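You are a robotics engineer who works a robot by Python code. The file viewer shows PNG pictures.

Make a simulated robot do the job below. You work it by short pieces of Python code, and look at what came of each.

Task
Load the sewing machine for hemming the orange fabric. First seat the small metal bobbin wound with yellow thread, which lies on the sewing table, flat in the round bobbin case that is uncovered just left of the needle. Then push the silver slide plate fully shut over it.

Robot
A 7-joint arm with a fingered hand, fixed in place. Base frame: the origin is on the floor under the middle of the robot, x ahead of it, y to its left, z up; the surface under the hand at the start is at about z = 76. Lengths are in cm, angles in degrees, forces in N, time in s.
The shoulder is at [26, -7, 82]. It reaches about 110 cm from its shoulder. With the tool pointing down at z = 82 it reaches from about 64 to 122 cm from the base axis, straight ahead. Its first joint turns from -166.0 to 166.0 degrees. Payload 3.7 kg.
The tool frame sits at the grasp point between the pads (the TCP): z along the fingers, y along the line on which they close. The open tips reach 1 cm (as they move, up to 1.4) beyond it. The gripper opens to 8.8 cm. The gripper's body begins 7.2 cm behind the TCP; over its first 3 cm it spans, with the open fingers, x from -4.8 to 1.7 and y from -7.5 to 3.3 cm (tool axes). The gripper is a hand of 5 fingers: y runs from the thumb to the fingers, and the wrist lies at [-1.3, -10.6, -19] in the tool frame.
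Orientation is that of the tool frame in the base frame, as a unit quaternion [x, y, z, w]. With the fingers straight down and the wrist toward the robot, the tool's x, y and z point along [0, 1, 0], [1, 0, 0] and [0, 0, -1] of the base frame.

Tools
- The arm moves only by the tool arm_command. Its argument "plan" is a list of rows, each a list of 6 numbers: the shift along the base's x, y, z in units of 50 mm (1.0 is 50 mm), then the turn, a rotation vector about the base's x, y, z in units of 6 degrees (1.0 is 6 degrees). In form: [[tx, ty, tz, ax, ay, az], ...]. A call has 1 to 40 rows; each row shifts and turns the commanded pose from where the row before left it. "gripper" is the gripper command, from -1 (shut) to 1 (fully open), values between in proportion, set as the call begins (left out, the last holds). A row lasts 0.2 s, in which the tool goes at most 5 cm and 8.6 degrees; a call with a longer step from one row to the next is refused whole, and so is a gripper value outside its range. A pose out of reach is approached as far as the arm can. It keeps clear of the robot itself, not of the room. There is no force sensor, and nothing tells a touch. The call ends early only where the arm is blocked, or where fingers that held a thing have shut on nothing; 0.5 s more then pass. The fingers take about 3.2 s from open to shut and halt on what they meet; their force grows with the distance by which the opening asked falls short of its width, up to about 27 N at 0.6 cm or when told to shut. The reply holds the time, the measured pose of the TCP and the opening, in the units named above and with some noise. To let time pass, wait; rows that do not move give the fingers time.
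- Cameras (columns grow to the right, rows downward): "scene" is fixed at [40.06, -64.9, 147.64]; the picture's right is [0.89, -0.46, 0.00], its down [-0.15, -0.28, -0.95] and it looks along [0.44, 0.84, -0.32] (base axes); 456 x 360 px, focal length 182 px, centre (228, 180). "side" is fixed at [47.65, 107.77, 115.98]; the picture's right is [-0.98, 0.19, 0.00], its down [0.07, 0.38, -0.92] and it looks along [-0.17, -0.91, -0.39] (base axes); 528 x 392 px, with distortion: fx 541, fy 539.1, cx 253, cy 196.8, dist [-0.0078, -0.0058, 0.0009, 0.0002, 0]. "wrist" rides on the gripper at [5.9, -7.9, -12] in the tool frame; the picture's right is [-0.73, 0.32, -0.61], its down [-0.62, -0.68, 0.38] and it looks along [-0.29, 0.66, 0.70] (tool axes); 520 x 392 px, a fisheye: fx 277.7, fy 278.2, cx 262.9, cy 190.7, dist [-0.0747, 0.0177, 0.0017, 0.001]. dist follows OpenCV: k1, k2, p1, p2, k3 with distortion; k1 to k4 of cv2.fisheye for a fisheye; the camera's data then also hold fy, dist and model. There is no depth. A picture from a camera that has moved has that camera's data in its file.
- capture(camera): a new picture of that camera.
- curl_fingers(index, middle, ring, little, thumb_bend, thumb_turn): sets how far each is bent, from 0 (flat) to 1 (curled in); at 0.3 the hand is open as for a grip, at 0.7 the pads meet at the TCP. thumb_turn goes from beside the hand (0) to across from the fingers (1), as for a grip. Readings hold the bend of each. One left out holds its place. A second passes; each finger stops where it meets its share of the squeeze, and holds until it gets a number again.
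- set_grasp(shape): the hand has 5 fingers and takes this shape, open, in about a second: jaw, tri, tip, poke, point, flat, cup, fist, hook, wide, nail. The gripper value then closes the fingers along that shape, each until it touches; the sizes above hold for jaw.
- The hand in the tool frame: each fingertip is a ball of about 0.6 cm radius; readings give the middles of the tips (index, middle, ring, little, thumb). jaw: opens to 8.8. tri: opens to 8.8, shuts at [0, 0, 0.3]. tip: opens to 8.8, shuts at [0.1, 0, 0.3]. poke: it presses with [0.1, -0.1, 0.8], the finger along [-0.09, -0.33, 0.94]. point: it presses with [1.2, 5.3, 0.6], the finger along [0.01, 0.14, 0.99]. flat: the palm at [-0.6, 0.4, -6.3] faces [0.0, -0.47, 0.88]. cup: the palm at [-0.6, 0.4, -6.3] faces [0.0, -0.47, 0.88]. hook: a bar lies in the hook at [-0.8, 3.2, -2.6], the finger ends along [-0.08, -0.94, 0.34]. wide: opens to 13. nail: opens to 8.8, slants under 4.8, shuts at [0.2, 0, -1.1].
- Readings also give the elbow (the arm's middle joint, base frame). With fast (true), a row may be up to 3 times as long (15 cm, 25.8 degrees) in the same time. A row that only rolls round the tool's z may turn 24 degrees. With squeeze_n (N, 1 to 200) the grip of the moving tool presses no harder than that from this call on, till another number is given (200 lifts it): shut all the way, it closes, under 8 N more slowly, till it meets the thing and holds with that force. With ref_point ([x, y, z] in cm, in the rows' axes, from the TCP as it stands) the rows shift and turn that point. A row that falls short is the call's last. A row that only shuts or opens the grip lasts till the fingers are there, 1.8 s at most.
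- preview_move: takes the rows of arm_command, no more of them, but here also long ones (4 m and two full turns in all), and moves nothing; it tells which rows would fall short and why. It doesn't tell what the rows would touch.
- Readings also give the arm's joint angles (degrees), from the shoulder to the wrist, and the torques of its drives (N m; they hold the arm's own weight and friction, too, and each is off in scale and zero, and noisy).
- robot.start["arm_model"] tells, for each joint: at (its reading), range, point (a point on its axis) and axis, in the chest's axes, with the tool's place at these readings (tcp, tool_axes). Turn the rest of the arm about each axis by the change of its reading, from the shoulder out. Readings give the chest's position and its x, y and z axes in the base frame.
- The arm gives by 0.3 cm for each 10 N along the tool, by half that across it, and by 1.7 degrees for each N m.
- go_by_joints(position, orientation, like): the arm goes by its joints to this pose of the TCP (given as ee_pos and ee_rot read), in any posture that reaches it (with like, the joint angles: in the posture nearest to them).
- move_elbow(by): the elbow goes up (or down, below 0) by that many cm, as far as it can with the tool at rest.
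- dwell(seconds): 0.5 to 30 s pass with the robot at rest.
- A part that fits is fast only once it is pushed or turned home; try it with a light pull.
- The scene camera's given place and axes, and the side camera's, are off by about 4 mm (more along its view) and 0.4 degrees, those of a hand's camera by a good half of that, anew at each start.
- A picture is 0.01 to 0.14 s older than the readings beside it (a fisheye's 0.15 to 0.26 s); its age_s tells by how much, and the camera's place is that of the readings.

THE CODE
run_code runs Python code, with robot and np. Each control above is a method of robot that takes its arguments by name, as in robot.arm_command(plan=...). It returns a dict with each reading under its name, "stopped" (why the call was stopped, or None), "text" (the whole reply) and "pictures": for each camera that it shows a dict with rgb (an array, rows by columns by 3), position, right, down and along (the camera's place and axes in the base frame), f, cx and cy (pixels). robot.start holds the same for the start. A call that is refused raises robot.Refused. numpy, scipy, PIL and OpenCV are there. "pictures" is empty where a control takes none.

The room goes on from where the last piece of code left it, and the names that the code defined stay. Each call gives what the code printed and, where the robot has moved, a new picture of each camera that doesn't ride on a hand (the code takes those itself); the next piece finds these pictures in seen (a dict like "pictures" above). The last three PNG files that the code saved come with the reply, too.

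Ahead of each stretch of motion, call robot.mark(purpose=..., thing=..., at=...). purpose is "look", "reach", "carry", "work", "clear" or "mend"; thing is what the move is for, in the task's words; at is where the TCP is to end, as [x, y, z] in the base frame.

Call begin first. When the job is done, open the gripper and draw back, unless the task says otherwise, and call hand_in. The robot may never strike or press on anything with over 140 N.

Request:
begin()

```text
The code runs in /workdir/runs/start0.
time: 0.0
ee_pos: [49.34, 24.77, 103.89]
ee_rot: [0.706, 0.708, 0.0, 0.0]
width: 8.78
shape: jaw
bend: [0.3, 0.3, 0.3, 0.3, 0.3, 0.97]
fingertips: [[0.53, 4.93, 0.26], [-0.96, 5.02, 0.27], [-2.28, 5.03, 0.03], [-3.63, 4.78, -1.59], [0.02, -4.99, 0.11]]
joint angles: [2.2, -27.8, 46.5, 118.1, -7.0, 54.8, 48.3]
joint torques: [-0.68, 3.53, -5.21, -10.24, -0.33, -0.45, 0.08]
elbow: [6.74, -3.14, 124.59]
chest position: [26.12, 0.02, 82.0]
chest axes: [[1.0, 0.0004, -0.0006], [-0.0004, 1.0, -0.0001], [0.0006, 0.0001, 1.0]]
at 0 s; pictures: scene, side
```

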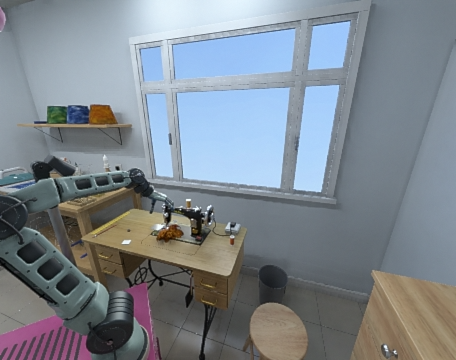

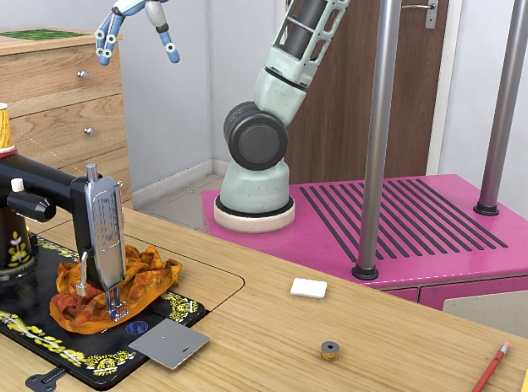

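```python
import cv2
from PIL import Image
print(robot.start.keys())
print(robot.start['arm_model'])
def save(p,name,box=None,s=3):
    im=p['rgb']
    if box: im=im[box[1]:box[3],box[0]:box[2]]
    im=cv2.resize(np.ascontiguousarray(im),None,fx=s,fy=s,interpolation=cv2.INTER_CUBIC)
    Image.fromarray(im).save(name)
S=robot.capture(camera='side')['pictures']['side']
W=robot.capture(camera='wrist')['pictures']['wrist']
C=robot.capture(camera='scene')['pictures']['scene']
for p in (S,W,C): print({k:v for k,v in p.items() if k!='rgb'})
save(S,'side.png',(40,230,380,392),4)
save(W,'wrist.png',None,2)
save(C,'scene.png',(80,160,260,290),6)
```

```text
dict_keys(['stopped', 'text', 'time', 'ee_pos', 'ee_rot', 'width', 'shape', 'bend', 'fingertips', 'joint angles', 'joint torques', 'elbow', 'chest position', 'chest axes', 'pictures', 'arm_model'])
{'at': [2.21, -27.81, 46.54, 118.1, -7.03, 54.78, 48.35], 'range': [[-164.0, 164.0], [-84.0, 118.0], [-147.0, 147.0], [2.0, 147.0], [-164.0, 164.0], [-115.0, 115.0], [-172.0, 172.0]], 'point': [[-0.04, -7.01, -15.95], [-0.05, -7.01, 0.05], [-6.58, -6.76, 12.42], [-19.15, -3.24, 42.64], [-9.29, 6.3, 44.77], [12.66, 23.47, 41.03], [16.88, 23.47, 35.44]], 'axis': [[0.0006, 0.0001, -1.0], [0.0385, 0.9993, 0.0001], [-0.4667, 0.0179, 0.8843], [-0.6149, 0.712, -0.3389], [0.7806, 0.6108, -0.1331], [-0.5966, 0.6643, -0.4503], [0.6026, 0.0002, -0.798]], 'slides': [False, False, False, False, False, False, False], 'tcp': [23.27, 24.74, 22.06], 'tool_axes': [[-0.0005, 1.0, -0.0001], [1.0, 0.0005, 0.001], [0.001, -0.0001, -1.0]]}
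{'position': array([ 47.65, 107.77, 115.98]), 'right': array([-0.9823,  0.1873,  0.    ]), 'down': array([ 0.0726,  0.3808, -0.9218]), 'along': array([-0.1726, -0.9055, -0.3877]), 'f': 541.0, 'cx': 253.0, 'cy': 196.8, 'fy': 539.1, 'dist': array([-0.0078, -0.0058,  0.0009,  0.0002,  0.    ]), 'model': 'radial', 'age_s': 0.032}
{'position': array([ 41.53,  30.66, 115.89]), 'right': array([ 0.3244, -0.7259,  0.6065]), 'down': array([-0.6814, -0.624 , -0.3825]), 'along': array([ 0.6561, -0.2892, -0.6971]), 'f': 277.7, 'cx': 262.9, 'cy': 190.7, 'fy': 278.2, 'dist': array([-0.0747,  0.0177,  0.0017,  0.001 ]), 'model': 'fisheye', 'age_s': 0.16}
{'position': array([ 40.06, -64.9 , 147.64]), 'right': array([ 0.8877, -0.4604,  0.    ]), 'down': array([-0.1457, -0.281 , -0.9486]), 'along': array([ 0.4368,  0.8421, -0.3165]), 'f': 181.7, 'cx': 228.0, 'cy': 180.0, 'age_s': 0.049}
at 0 s; pictures: side.png, wrist.png, scene.png
```

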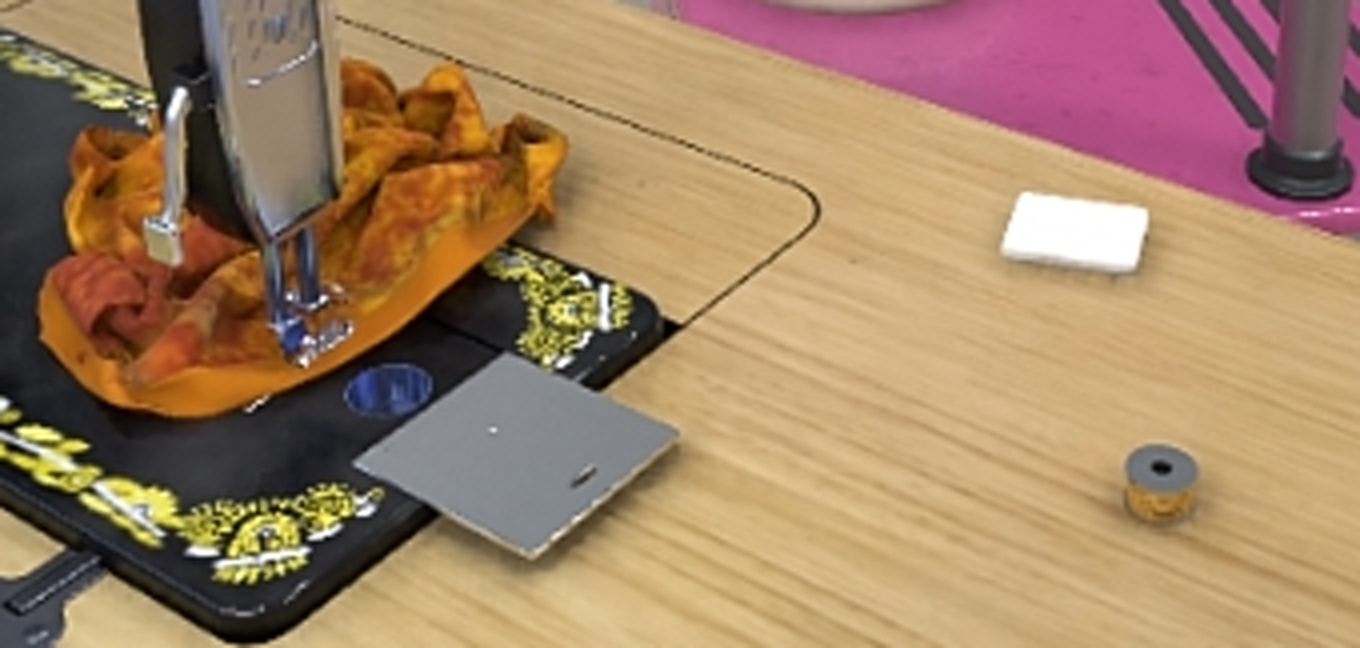

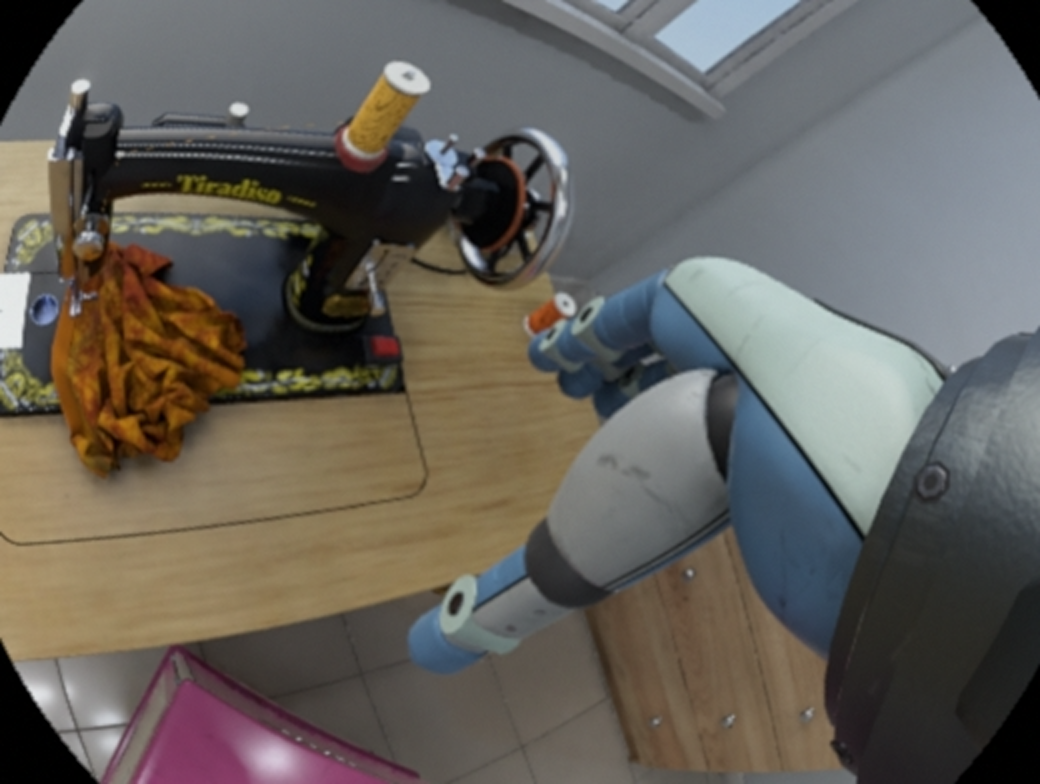

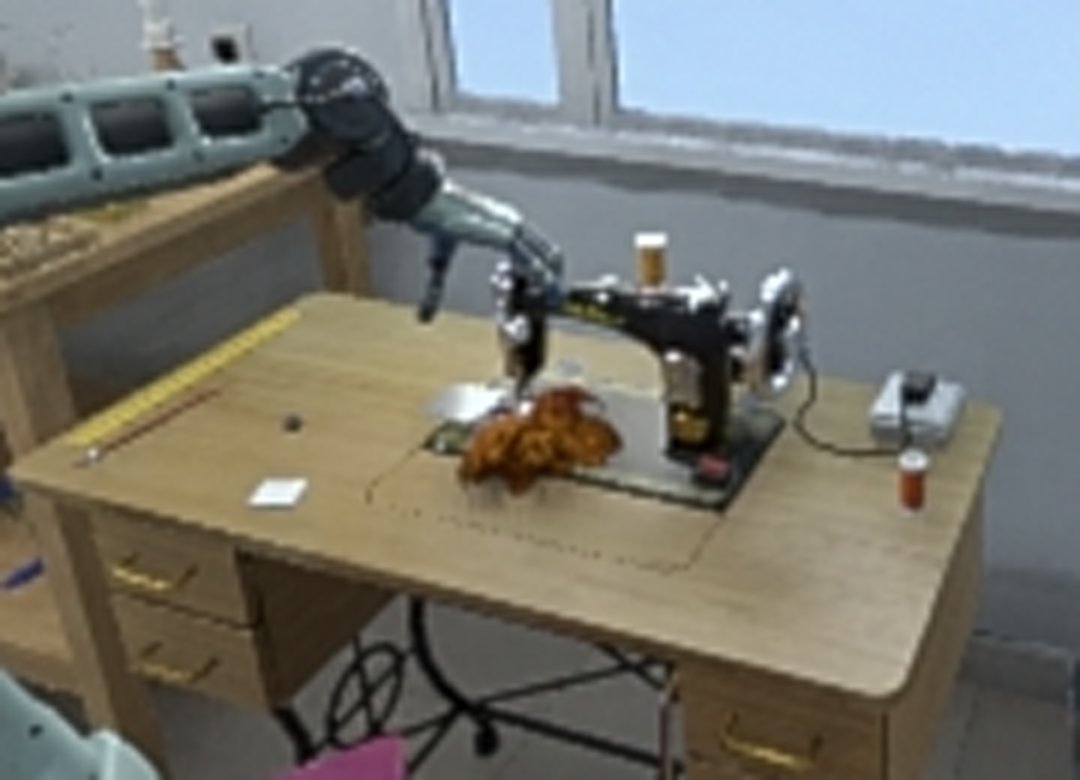

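```python
from scipy.spatial.transform import Rotation as R
np.set_printoptions(precision=2,suppress=True,linewidth=160)
def KK(p): return np.array([[p['f'],0,p['cx']],[0,p.get('fy',p['f']),p['cy']],[0,0,1.]])
def RR(p):
    M=np.array([p['right'],p['down'],p['along']]).T
    u,s,v=np.linalg.svd(M); return u@v
def ray(p,u,v):
    pt=np.array([[[u,v]]],float)
    m=p.get('model')
    if m=='fisheye': n=cv2.fisheye.undistortPoints(pt,KK(p),np.array(p['dist'],float))[0,0]
    elif m=='radial': n=cv2.undistortPoints(pt,KK(p),np.array(p['dist'],float))[0,0]
    else: n=np.array([(u-p['cx'])/p['f'],(v-p['cy'])/p['f']])
    d=RR(p)@np.array([n[0],n[1],1.]); return d/np.linalg.norm(d)
def proj(p,X):
    X=np.atleast_2d(np.array(X,float)); c=(X-p['position'])@RR(p)
    m=p.get('model')
    if m=='fisheye':
        r=np.hypot(c[:,0],c[:,1]); th=np.arctan2(r,c[:,2]); k=p['dist']
        td=th*(1+k[0]*th**2+k[1]*th**4+k[2]*th**6+k[3]*th**8)
        return np.c_[p['cx']+p['f']*td*c[:,0]/r,p['cy']+p['fy']*td*c[:,1]/r]
    d=np.array(p['dist'],float) if m=='radial' else np.zeros(5)
    return cv2.projectPoints(c,np.zeros(3),np.zeros(3),KK(p),d)[0][:,0]
def onz(p,u,v,z):
    d=ray(p,u,v); return p['position']+d*(z-p['position'][2])/d[2]
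def tri(obs):
    A=np.zeros((3,3));b=np.zeros(3)
    for p,u,v in obs:
        d=ray(p,u,v);M=np.eye(3)-np.outer(d,d);A+=M;b+=M@p['position']
    X=np.linalg.solve(A,b)
    return X,[np.linalg.norm(np.cross(X-p['position'],ray(p,u,v))) for p,u,v in obs]
def cap(cam,n=6):
    ps=[robot.capture(camera=cam)['pictures'][cam] for i in range(n)]
    p=dict(ps[-1]); p['rgb']=np.mean([q['rgb'] for q in ps],0).round().astype(np.uint8)
    for k in ('position','right','down','along'): p[k]=np.mean([q[k] for q in ps],0)
    return p
def crop(p,name,box,s,pts=None,step=10):
    im=cv2.resize(np.ascontiguousarray(p['rgb'][box[1]:box[3],box[0]:box[2]]),None,fx=s,fy=s,interpolation=cv2.INTER_CUBIC)
    for x in range(-(-box[0]//step)*step,box[2],step):
        X=int((x-box[0]+.5)*s); cv2.line(im,(X,0),(X,8),(255,0,0),1); cv2.putText(im,str(x),(X-12,20),0,.4,(255,0,0),1)
    for y in range(-(-box[1]//step)*step,box[3],step):
        Y=int((y-box[1]+.5)*s); cv2.line(im,(0,Y),(8,Y),(255,0,0),1); cv2.putText(im,str(y),(10,Y+4),0,.4,(255,0,0),1)
    if pts is not None:
        for q in pts:
            cv2.circle(im,(int(round((q[0]-box[0]+.5)*s-.5)),int(round((q[1]-box[1]+.5)*s-.5))),1,(0,255,0),-1)
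    Image.fromarray(im).save(name)
S0=cap('side',10);W0=cap('wrist',10);C0=cap('scene',10)
print('hole',tri([(S0,40+388/4-.5,230+390/4-.5),(W0,44/2-.5,310/2-.5)]))
print('bobbin',tri([(S0,40+1161/4-.5,230+482/4-.5),(C0,80+293/6-.5,160+423/6-.5)]))
print(onz(S0,40+1161/4-.5,230+467/4-.5,77.2))
crop(S0,'a.png',(100,290,220,380),10)
crop(S0,'b.png',(305,330,355,370),20,step=5)
crop(W0,'c.png',(0,100,90,220),9)
```

```text
hole (array([51.48, 52.48, 76.5 ]), [np.float64(0.1736774043025863), np.float64(0.17367740430258527)])
bobbin (array([29.35, 60.53, 76.27]), [np.float64(0.4483268267340467), np.float64(0.4483268267340506)])
[30.05 61.14 77.2 ]
at 0 s; pictures: a.png, b.png, c.png
```

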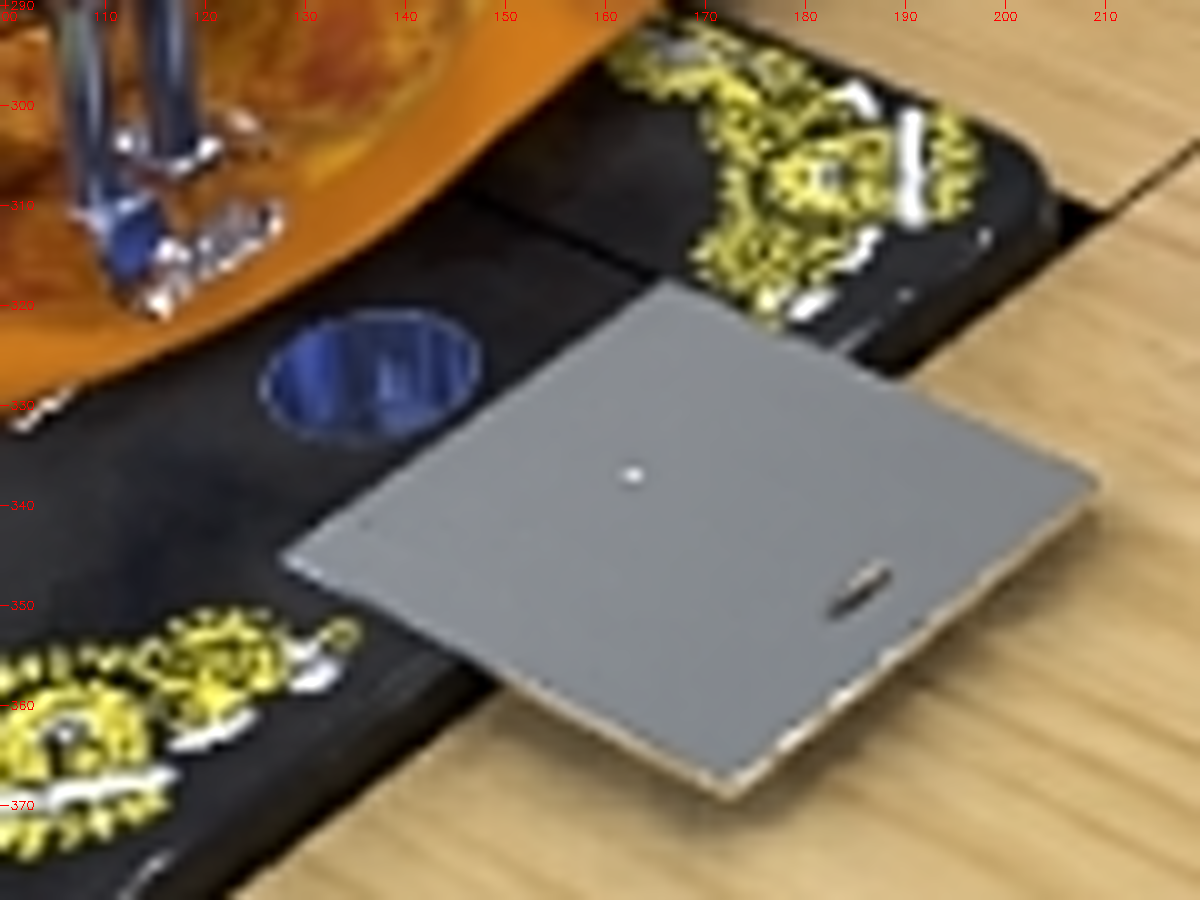

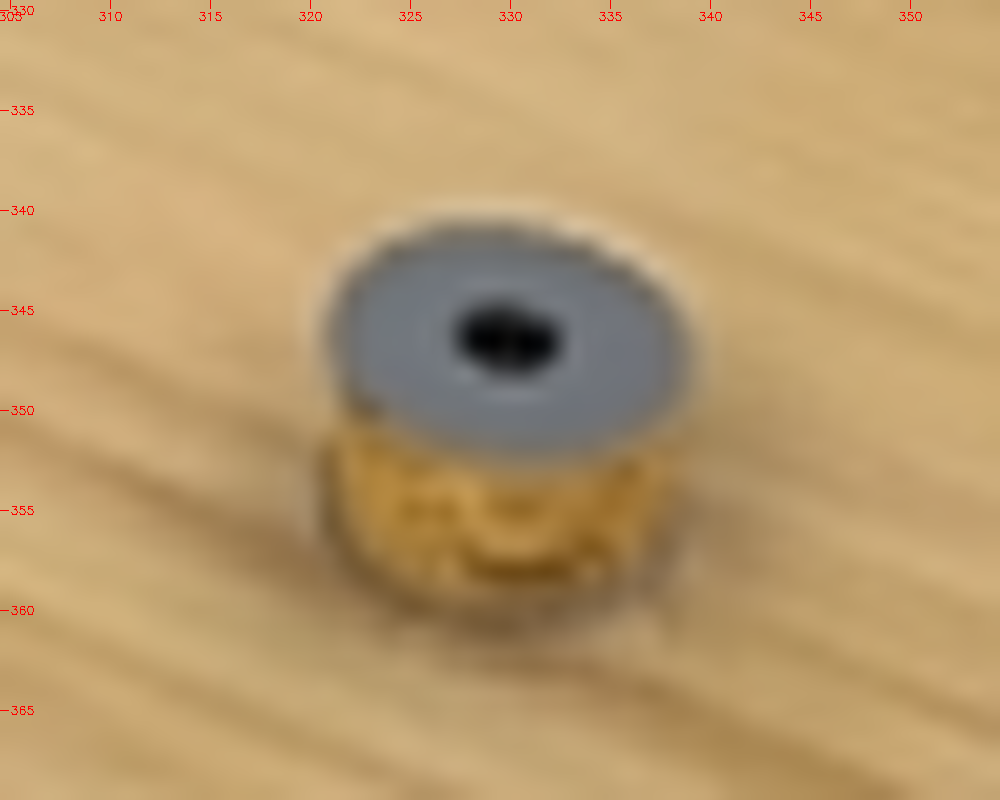

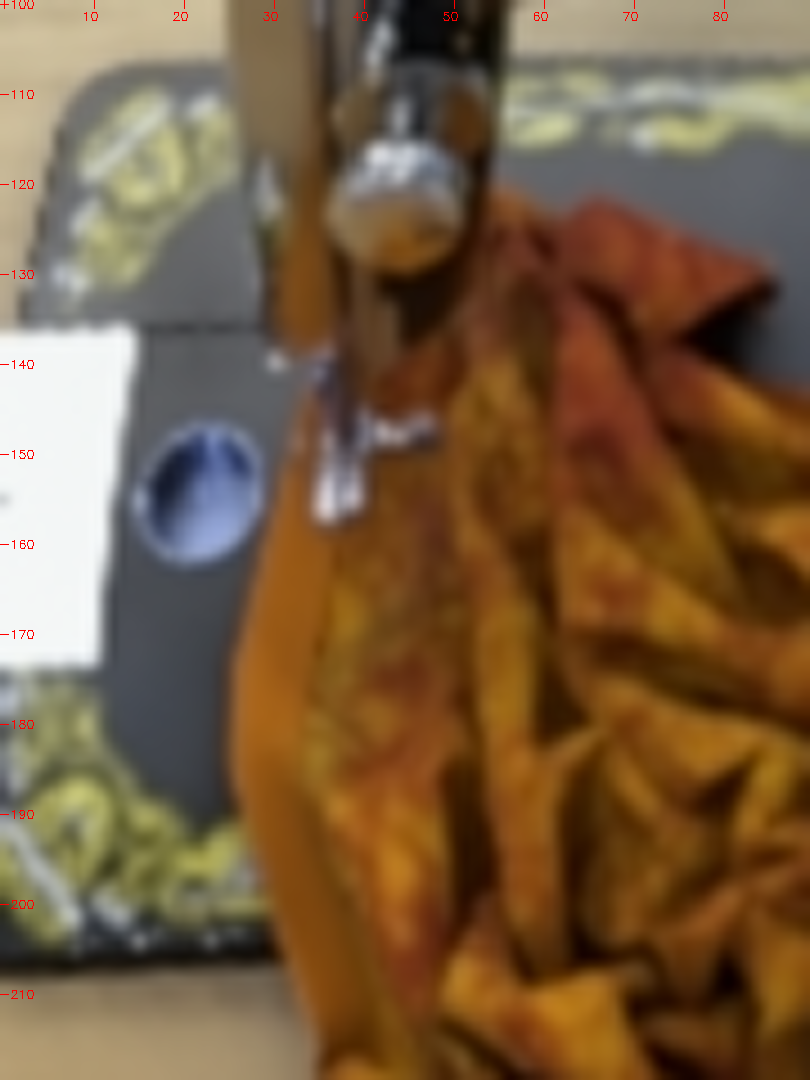

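```python
print('c front',tri([(S0,166,317.3),(W0,10.5,173.5)]))
print('c back',tri([(S0,127.3,345.3),(W0,14.8,135.7)]))
print('hole',tri([(S0,136.5,327),(W0,21.6,154.4)]))
print('dot',tri([(S0,162.8,337),(W0,-0.3,155)]))
for z in (76.5,77,77.3):
    print(z,[onz(S0,u,v,z) for u,v in [(166,317.3),(127.3,345.3),(171.8,367.8),(209.5,337.8),(136.5,327),(125.7,328),(147.5,325.5),(185.5,348.3)]])
for z in (76.5,77,77.3): print(z,[onz(S0,u,v,z) for u,v in [(329.9,346.5),(320.8,346),(339.2,347.3)]])
crop(S0,'a.png',(0,140,200,340),5,step=20)
crop(W0,'c.png',(0,20,160,180),6,step=20)
```

```text
c front (array([47.97, 51.42, 76.68]), [np.float64(0.2172518252052936), np.float64(0.21725182520528405)])
c back (array([52.52, 56.05, 76.73]), [np.float64(0.23613916142298172), np.float64(0.2361391614229841)])
hole (array([51.49, 52.47, 76.5 ]), [np.float64(0.18531175783042636), np.float64(0.1853117578304236)])
dot (array([48.48, 55.37, 76.77]), [np.float64(0.19875248352904054), np.float64(0.19875248352904354)])
76.5 [array([47.76, 51.21, 76.5 ]), array([52.31, 55.83, 76.5 ]), array([47.53, 60.59, 76.5 ]), array([42.96, 56.22, 76.5 ]), array([51.31, 52.54, 76.5 ]), array([52.58, 52.5 , 76.5 ]), array([50.01, 52.48, 76.5 ]), array([45.84, 57.6 , 76.5 ])]
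77 [array([47.76, 51.93, 77.  ]), array([52.26, 56.49, 77.  ]), array([47.53, 61.19, 77.  ]), array([43.02, 56.87, 77.  ]), array([51.26, 53.24, 77.  ]), array([52.51, 53.2 , 77.  ]), array([49.98, 53.18, 77.  ]), array([45.87, 58.24, 77.  ])]
77.3 [array([47.76, 52.36, 77.3 ]), array([52.22, 56.89, 77.3 ]), array([47.53, 61.54, 77.3 ]), array([43.06, 57.27, 77.3 ]), array([51.24, 53.66, 77.3 ]), array([52.48, 53.62, 77.3 ]), array([49.96, 53.6 , 77.3 ]), array([45.88, 58.62, 77.3 ])]
76.5 [array([29.73, 60.35, 76.5 ]), array([30.72, 60.07, 76.5 ]), array([28.74, 60.68, 76.5 ])]
77 [array([29.96, 60.95, 77.  ]), array([30.93, 60.67, 77.  ]), array([28.98, 61.28, 77.  ])]
77.3 [array([30.1 , 61.31, 77.3 ]), array([31.06, 61.03, 77.3 ]), array([29.13, 61.63, 77.3 ])]
at 0 s; pictures: a.png, c.png
```

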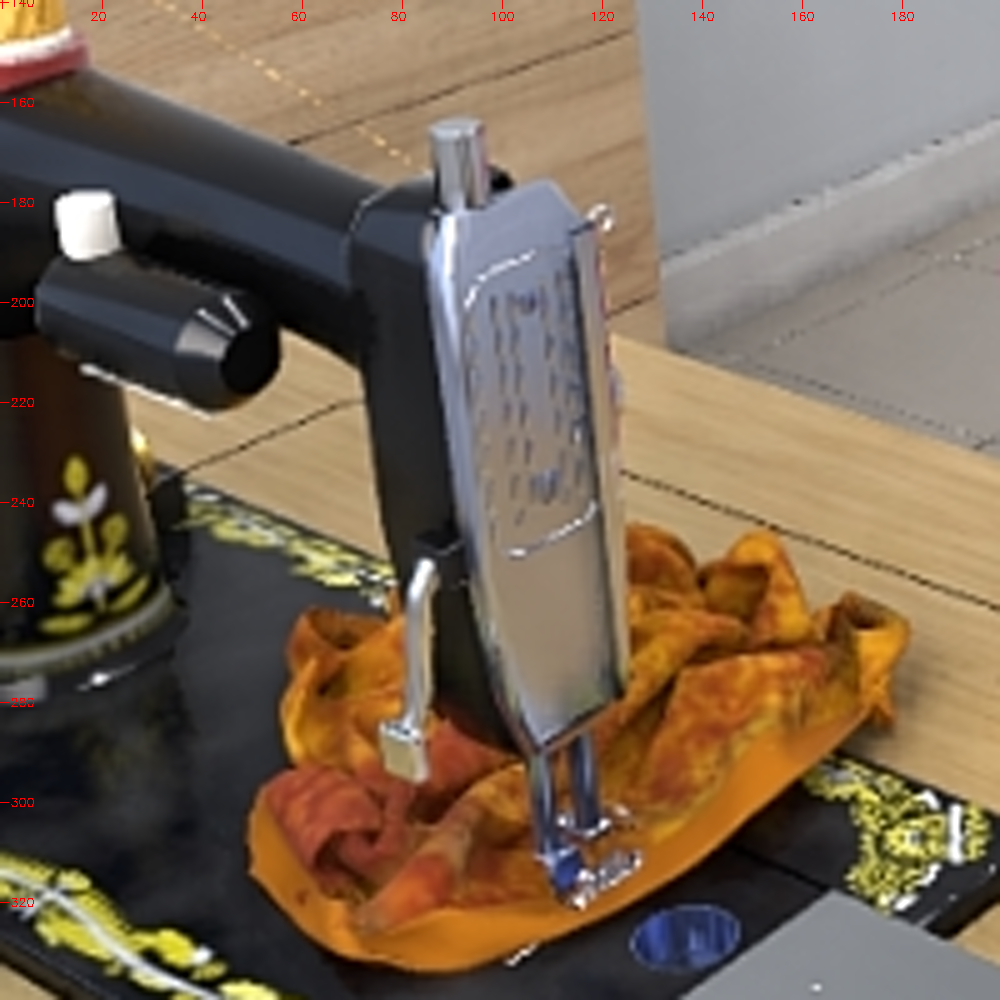

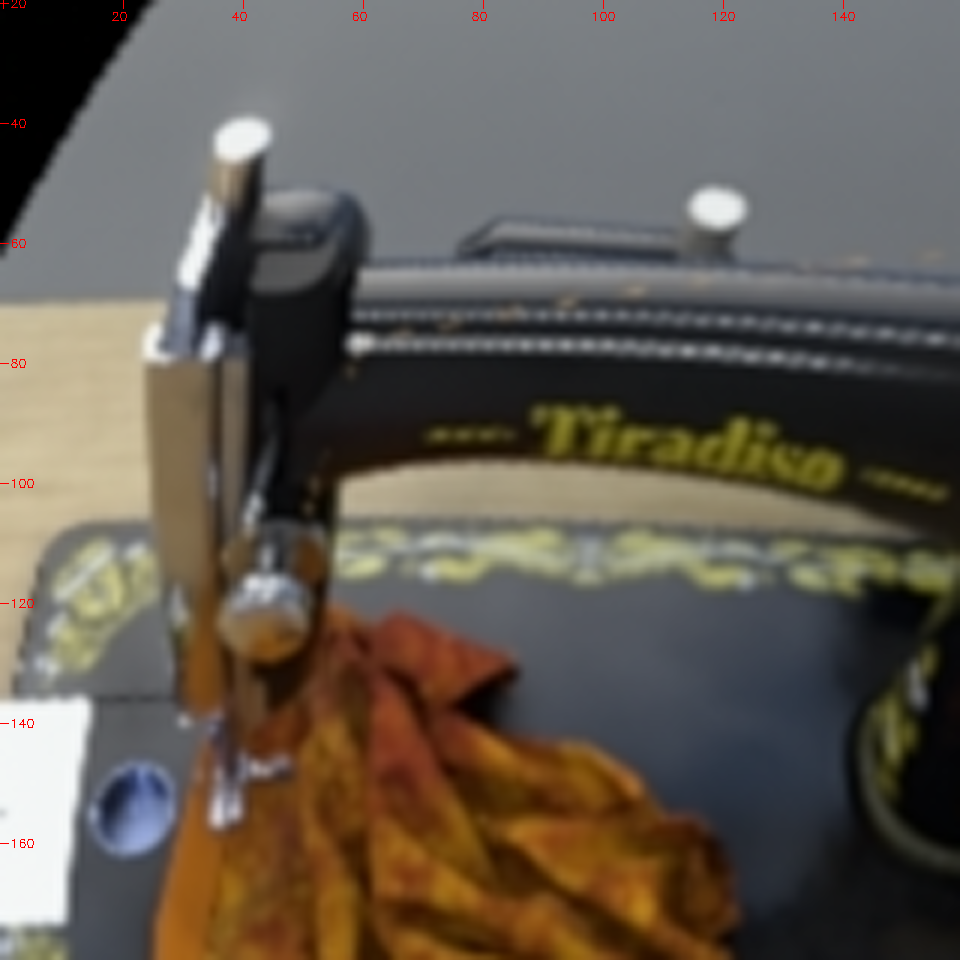

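```python
H=np.array([51.45,52.5,76.55])
ang=np.radians(45)
bv=np.array([np.cos(ang),np.sin(ang),0]); rv=np.array([np.sin(ang),-np.cos(ang),0]); zv=np.array([0,0,1.])
def mc(X): d=np.array(X)-H; return np.array([d@rv,d@bv,d[2]])
for n,a,b in [('pin top',(91,164.5),(39.8,42.4)),('face top front',(114.5,185.5),(24,78)),('face bottom front',(124,278.5),(30,138.5)),('foot toe',(127,311),(35.3,157)),('lamp knob',(17,179),(119,54)),('face top',(109,175.5),(30,66.5))]:
    X,e=tri([(S0,*a),(W0,*b)]);print(n,X,mc(X),e[0])
for n,uv in [('fabric edge',(120,323)),('fe',(140,311.5)),('fe',(100,330)),('needleplate corner',(101,332))]:
    print(n,mc(onz(S0,*uv,76.8)))
for uv in [(166,317.3),(127.3,345.3),(171.8,367.8),(209.5,337.8),(185.5,348.3)]: print(mc(onz(S0,*uv,76.75)))
# table: outline corner
print(tri([(S0,244,283),(W0,4,268)]))
save(S0,'a.png',None,2)
save(C0,'b.png',None,2)
```

```text
pin top [54.63 50.88 96.91] [ 3.4   1.11 20.36] 0.23371362608723473
face top front [52.37 50.22 93.97] [ 2.26 -0.97 17.42] 0.08449571360496393
face bottom front [52.51 50.32 82.09] [ 2.29 -0.79  5.54] 0.18879680248677816
foot toe [52.68 49.89 77.2 ] [ 2.72 -0.98  0.65] 0.25921750716528386
lamp knob [63.58 45.57 93.89] [13.48  3.68 17.34] 0.15897930324053114
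face top [52.97 50.04 95.19] [ 2.81 -0.66 18.64] 0.2140632771749965
fabric edge [1.77 0.76 0.25]
fe [ 1.5  -2.3   0.25]
fe [2.69 3.04 0.25]
needleplate corner [2.3  3.24 0.25]
[-1.96 -3.27  0.2 ]
[-2.    3.18  0.2 ]
[-8.7   3.16  0.2 ]
[-8.84 -3.12  0.2 ]
[-7.79 -0.13  0.2 ]
(array([37.04, 43.32, 75.27]), [np.float64(0.38652000946332304), np.float64(0.38652000946332443)])
at 0 s; pictures: a.png, b.png
```

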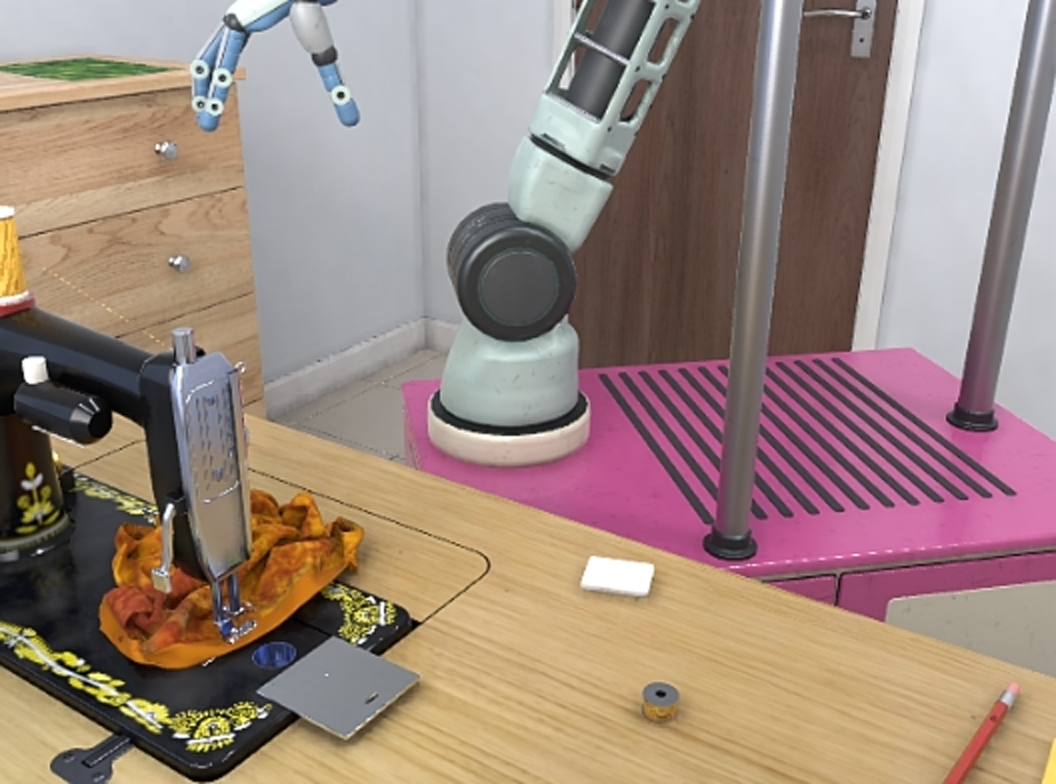

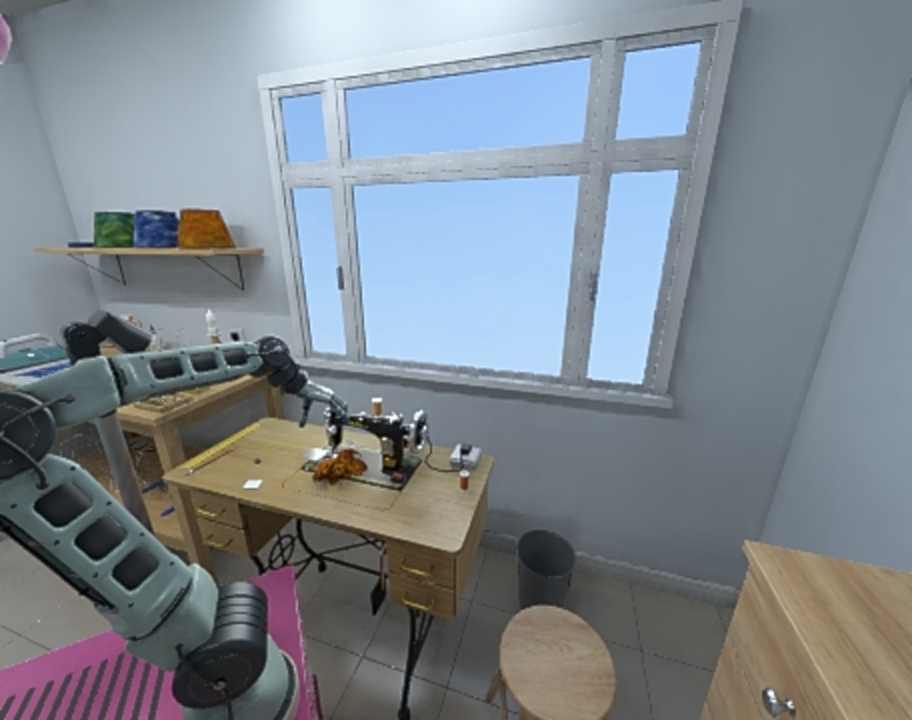

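```python
robot.mark(purpose='reach',thing='bobbin',at=[29.9,60.9,77.0])
r=robot.set_grasp(shape='tip'); print(r['text'])
S1=cap('side');W1=cap('wrist');C1=cap('scene')
crop(S1,'a.png',(80,0,200,80),9)
save(W1,'b.png',None,2)
crop(C1,'c.png',(120,160,190,225),14)
print(onz(S0,365,272,66),onz(S0,486,209,66))
```

```text
time: 0.9
ee_pos: [49.34, 24.72, 103.85]
ee_rot: [0.707, 0.708, 0.0, 0.0]
width: 8.6
shape: tip
bend: [0.31, 0.9, 0.92, 0.93, 0.33, 0.97]
fingertips: [[0.07, 4.88, 0.25], [-0.85, -0.29, -3.58], [-2.08, -0.65, -4.24], [-3.08, -0.77, -4.77], [0.02, -4.99, 0.11]]
joint angles: [2.2, -27.8, 46.5, 118.2, -7.0, 54.8, 48.3]
joint torques: [-0.67, 2.9, -5.21, -10.31, -0.4, -0.43, 0.12]
elbow: [6.74, -3.14, 124.59]
chest position: [26.12, 0.01, 82.0]
chest axes: [[1.0, 0.0, -0.0006], [0.0, 1.0, -0.0001], [0.0006, 0.0001, 1.0]]
[12.23 29.   66.  ] [-25.12   7.89  66.  ]
at 1 s; pictures: scene, side, a.png, b.png, c.png
```

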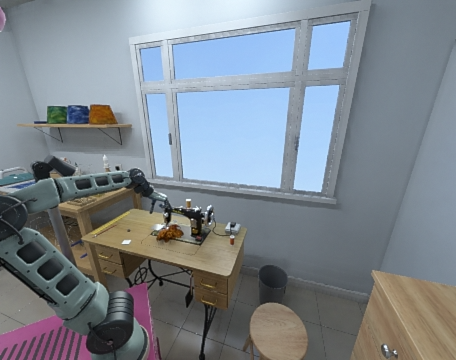

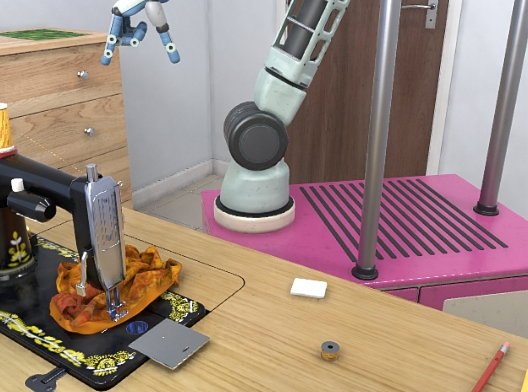

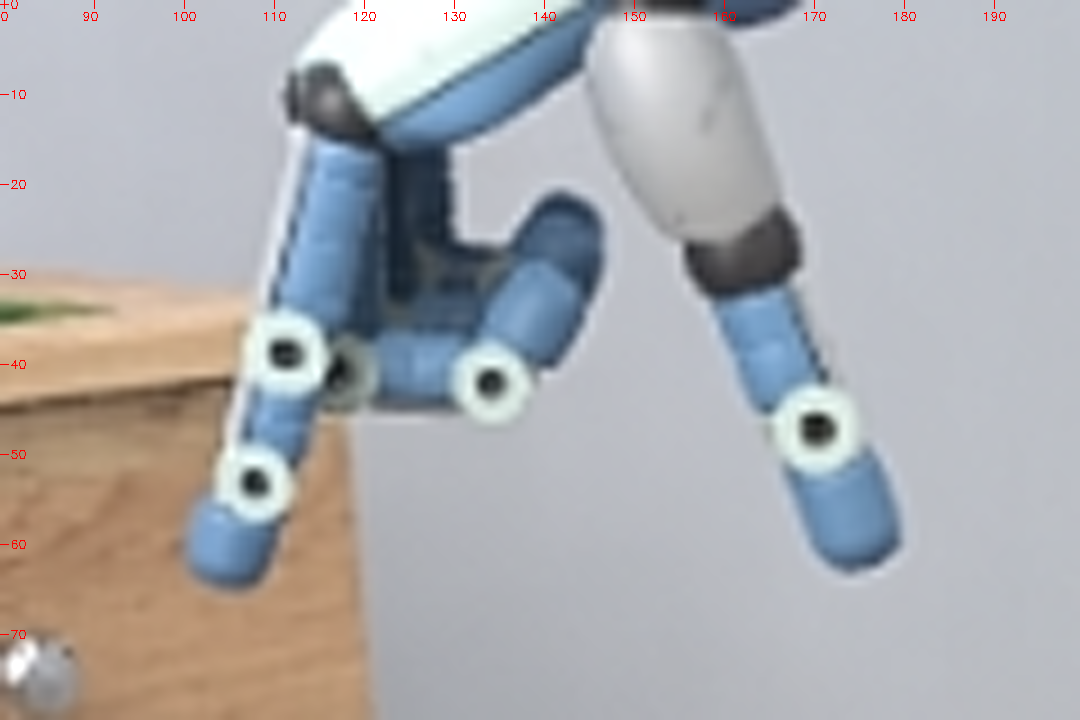

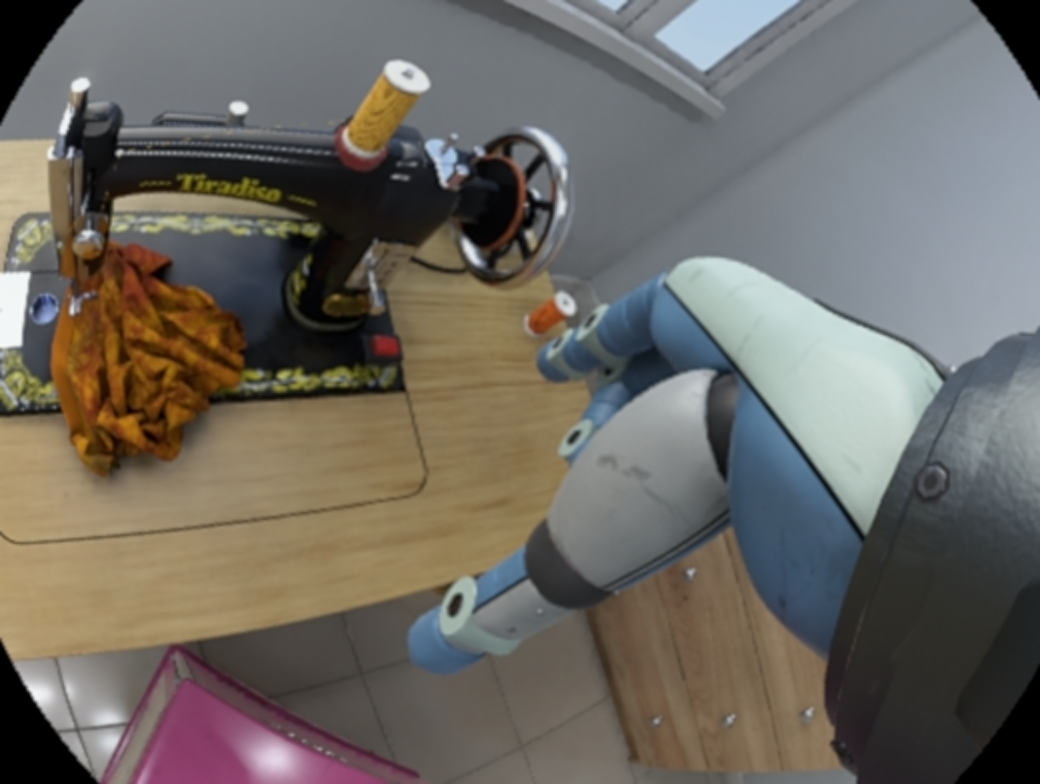

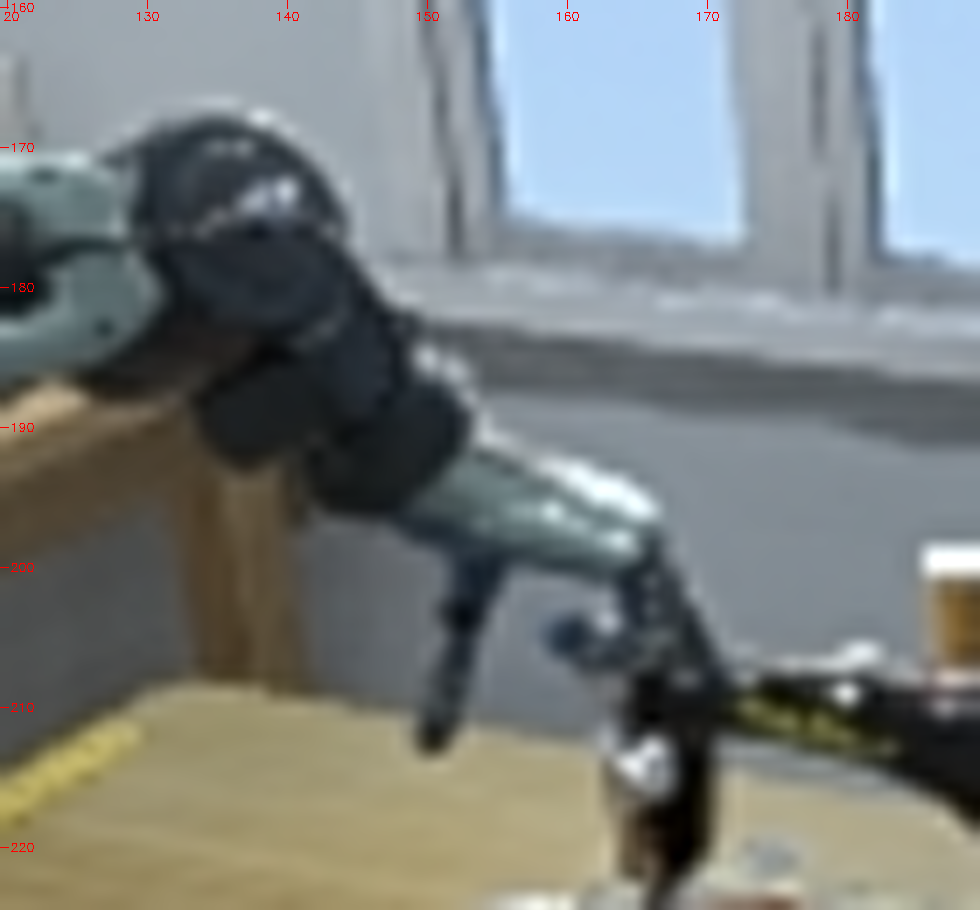

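```python
def ori(yaw,roll,pitch=0):
    a=np.radians(yaw); y=np.array([np.cos(a),np.sin(a),0]); z=np.array([0,0,-1.]); x=np.cross(y,z)
    M=R.from_matrix(np.c_[x,y,z])
    return R.from_rotvec(-np.radians(pitch)*x)*R.from_rotvec(-np.radians(roll)*y)*M
print(ori(45,36).as_matrix().T)
def rows(p0,R0,p1,R1,v=3.5,w=7.0,n=None,ease=True):
    d=np.array(p1,float)-p0; rvv=np.degrees((R1*R0.inv()).as_rotvec())
    if n is None: n=max(1,int(np.ceil(max(np.linalg.norm(d)/v,np.linalg.norm(rvv)/w))))
    wts=np.ones(n)
    if ease and n>=3: wts=np.r_[.5,np.ones(n-1),.5]
    wts=wts/wts.sum()
    return [list(np.r_[d*k/5,rvv*k/6]) for k in wts]
cp=np.array([49.34,24.745,103.87]); cR=R.from_quat([0.7065,0.7077,0,0])
hand=np.array([[1.1,2.6,-6.2,.9],[.5,2.9,-2.4,.7],[.1,1.6,.5,.6],[0,-1.7,.4,.7],[-.6,2.7,-6.3,.9],[-.75,3,-2.1,.7],[-.8,.7,-1.9,.65],[-2.3,2.5,-6.4,.9],[-2.2,2.7,-2.5,.7],[-2.1,.5,-2.4,.65],[-4,2,-6.7,.85],[-3.6,2.2,-3.4,.65],[-3.3,.3,-3.3,.6],[-3.08,-.77,-4.77,.6],[-3.6,-1,-8.3,1.2],[-3.3,-3.5,-10,1.5],[-1.3,-5.5,-12.3,4],[-1.3,-10.6,-19,5.5],[6.4,-9,-13.2,3]])
for yaw in (45,55,65,75):
  for roll in (30,35,40):
    Q=ori(yaw,roll); X=Q.apply(hand[:,:3]-[0,0,.45])+H+[0,0,.65]; m=np.array([mc(x) for x in X])
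    e=m[:,0]+hand[:,3]; k=np.argmax(np.where((m[:,2]>2)&(abs(m[:,1])-hand[:,3]<5),e,-9))
    print(yaw,roll,'max r',e[k].round(2),k,m[k],'cam h',(m[-1,2]-3).round(1))
for yaw in (60,75,90):
    Q=ori(yaw,35)
    pl=rows(cp,cR,[30,61,83],Q)+rows(np.array([30,61,83.]),Q,[30,61,76.5],Q,n=1)+rows(np.array([30,61,76.5]),Q,[30,61,81],Q,n=1)+rows(np.array([30,61,81.]),Q,[51.3,52.6,79],ori(60,35),n=4)
    print(yaw,robot.preview_move(plan=pl)['text'])
```

```text
[[-0.57  0.57 -0.59]
 [ 0.71  0.71 -0.  ]
 [ 0.42 -0.42 -0.81]]
45 30 max r 1.84 11 [1.19 2.2  5.78] cam h 6.3
45 35 max r 1.39 11 [0.74 2.2  5.87] cam h 5.2
45 40 max r 0.93 11 [0.28 2.2  5.91] cam h 4.0
55 30 max r 1.52 12 [0.92 0.47 5.55] cam h 6.3
55 35 max r 1.09 12 [0.49 0.39 5.61] cam h 5.2
55 40 max r 0.66 12 [0.06 0.32 5.64] cam h 4.0
65 30 max r 1.42 12 [0.82 0.62 5.55] cam h 6.3
65 35 max r 1.02 12 [0.42 0.47 5.61] cam h 5.2
65 40 max r 0.61 12 [0.01 0.32 5.64] cam h 4.0
75 30 max r 2.2 16 [-1.8  -7.39 12.34] cam h 6.3
75 35 max r 1.34 16 [-2.66 -7.89 11.84] cam h 5.2
75 40 max r 0.55 12 [-0.05  0.32  5.64] cam h 4.0
60 every row is in reach
fingertips at the last pose, as now bent (base frame): [[53.7, 56.7, 78.9], [49.9, 53.0, 82.5], [50.3, 52.4, 83.8], [50.8, 52.1, 84.7], [48.8, 48.2, 79.0]]
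75 every row is in reach
fingertips at the last pose, as now bent (base frame): [[53.7, 56.7, 78.9], [49.9, 53.0, 82.5], [50.3, 52.4, 83.8], [50.8, 52.1, 84.7], [48.8, 48.2, 79.0]]
90 every row is in reach
fingertips at the last pose, as now bent (base frame): [[53.7, 56.7, 78.9], [49.9, 53.0, 82.5], [50.3, 52.4, 83.8], [50.8, 52.1, 84.7], [48.8, 48.2, 79.0]]
at 1 s; pictures: scene, side
```

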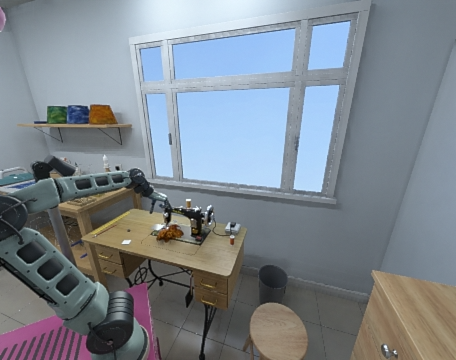

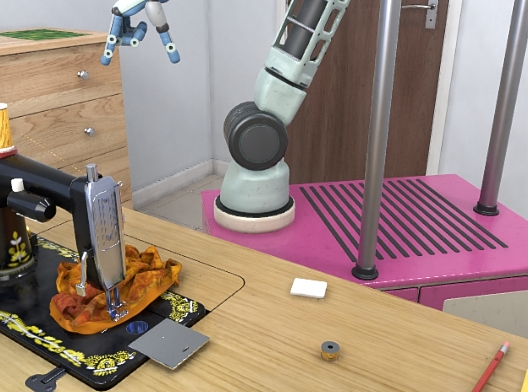

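```python
def show(r):
    print('stopped',r['stopped'],'t',r['time'],'pos',r['ee_pos'],'cmd',cp,'rot err',np.degrees((R.from_quat(r['ee_rot'])*cR.inv()).as_rotvec()),'w',r['width'])
    print(' tips',r['fingertips'][0],r['fingertips'][4],'bend',r['bend']); print(' q',r['joint angles'],'tau',r['joint torques'],'elbow',r['elbow'])
def go(wps,hold=0,**kw):
    global cp,cR,last
    pl=[];p,Q=cp,cR
    for w in wps:
        Q1=w[1] if w[1] is not None else Q
        pl+=rows(p,Q,w[0],Q1,**(w[2] if len(w)>2 else {})); p=np.array(w[0],float);Q=Q1
    pl+=[[0]*6]*hold
    r=robot.arm_command(plan=[[float(x) for x in q] for q in pl],**kw); cp,cR=p,Q; last=r; show(r); return r
def rd(n=6):
    rs=[robot.capture(camera='scene') for i in range(n)]
    o={k:np.mean([q[k] for q in rs],0) for k in ('ee_pos','ee_rot','fingertips','width','joint torques','joint angles')}
    o['R']=R.from_quat(o['ee_rot']); o['tips']=o['ee_pos']+o['R'].apply(o['fingertips']); return o
D1=rd()
QG=ori(60,35)
robot.mark(purpose='reach',thing='bobbin',at=[29.9,60.9,77.0])
r=go([([34.5,52,88],QG)],gripper=-0.1)
S2=cap('side');W2=cap('wrist');D2=rd()
save(W2,'a.png',None,2);save(S2,'b.png',None,2)
```

```text
Traceback (most recent call last):
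  File "code7", line 17, in <module>
    D1=rd()
  File "code7", line 15, in rd
    o={k:np.mean([q[k] for q in rs],0) for k in ('ee_pos','ee_rot','fingertips','width','joint torques','joint angles')}
                  ~^^^
KeyError: 'ee_pos'
at 1 s; pictures: none, as the robot has not moved
```

```python
def info(r):
    o={k:np.array(r[k]) for k in ('ee_pos','ee_rot','fingertips','width','joint torques','joint angles')}
    o['R']=R.from_quat(o['ee_rot']); o['tips']=o['ee_pos']+o['R'].apply(o['fingertips']); return o
D1=info(r)
QG=ori(60,35)
robot.mark(purpose='reach',thing='bobbin',at=[29.9,60.9,77.0])
r=go([([34.5,52,88],QG)],gripper=-0.1)
S2=cap('side');W2=cap('wrist');D2=info(r)
save(W2,'a.png',None,2);save(S2,'b.png',None,2)
```

```text
stopped None t 5.2 pos [34.37, 52.19, 88.07] cmd [34.5 52.  88. ] rot err [0.25 0.13 0.05] w 3.85
 tips [0.01, 2.54, 0.36] [-0.02, -2.56, 0.19] bend [0.51, 0.93, 0.95, 0.97, 0.52, 1.0]
 q [-63.2, 23.1, 41.2, 106.7, -72.4, 68.5, 66.8] tau [-1.13, -14.23, 4.92, -9.5, -0.62, 0.27, 0.14] elbow [33.18, 13.45, 123.72]
at 5 s; pictures: scene, side, a.png, b.png
```

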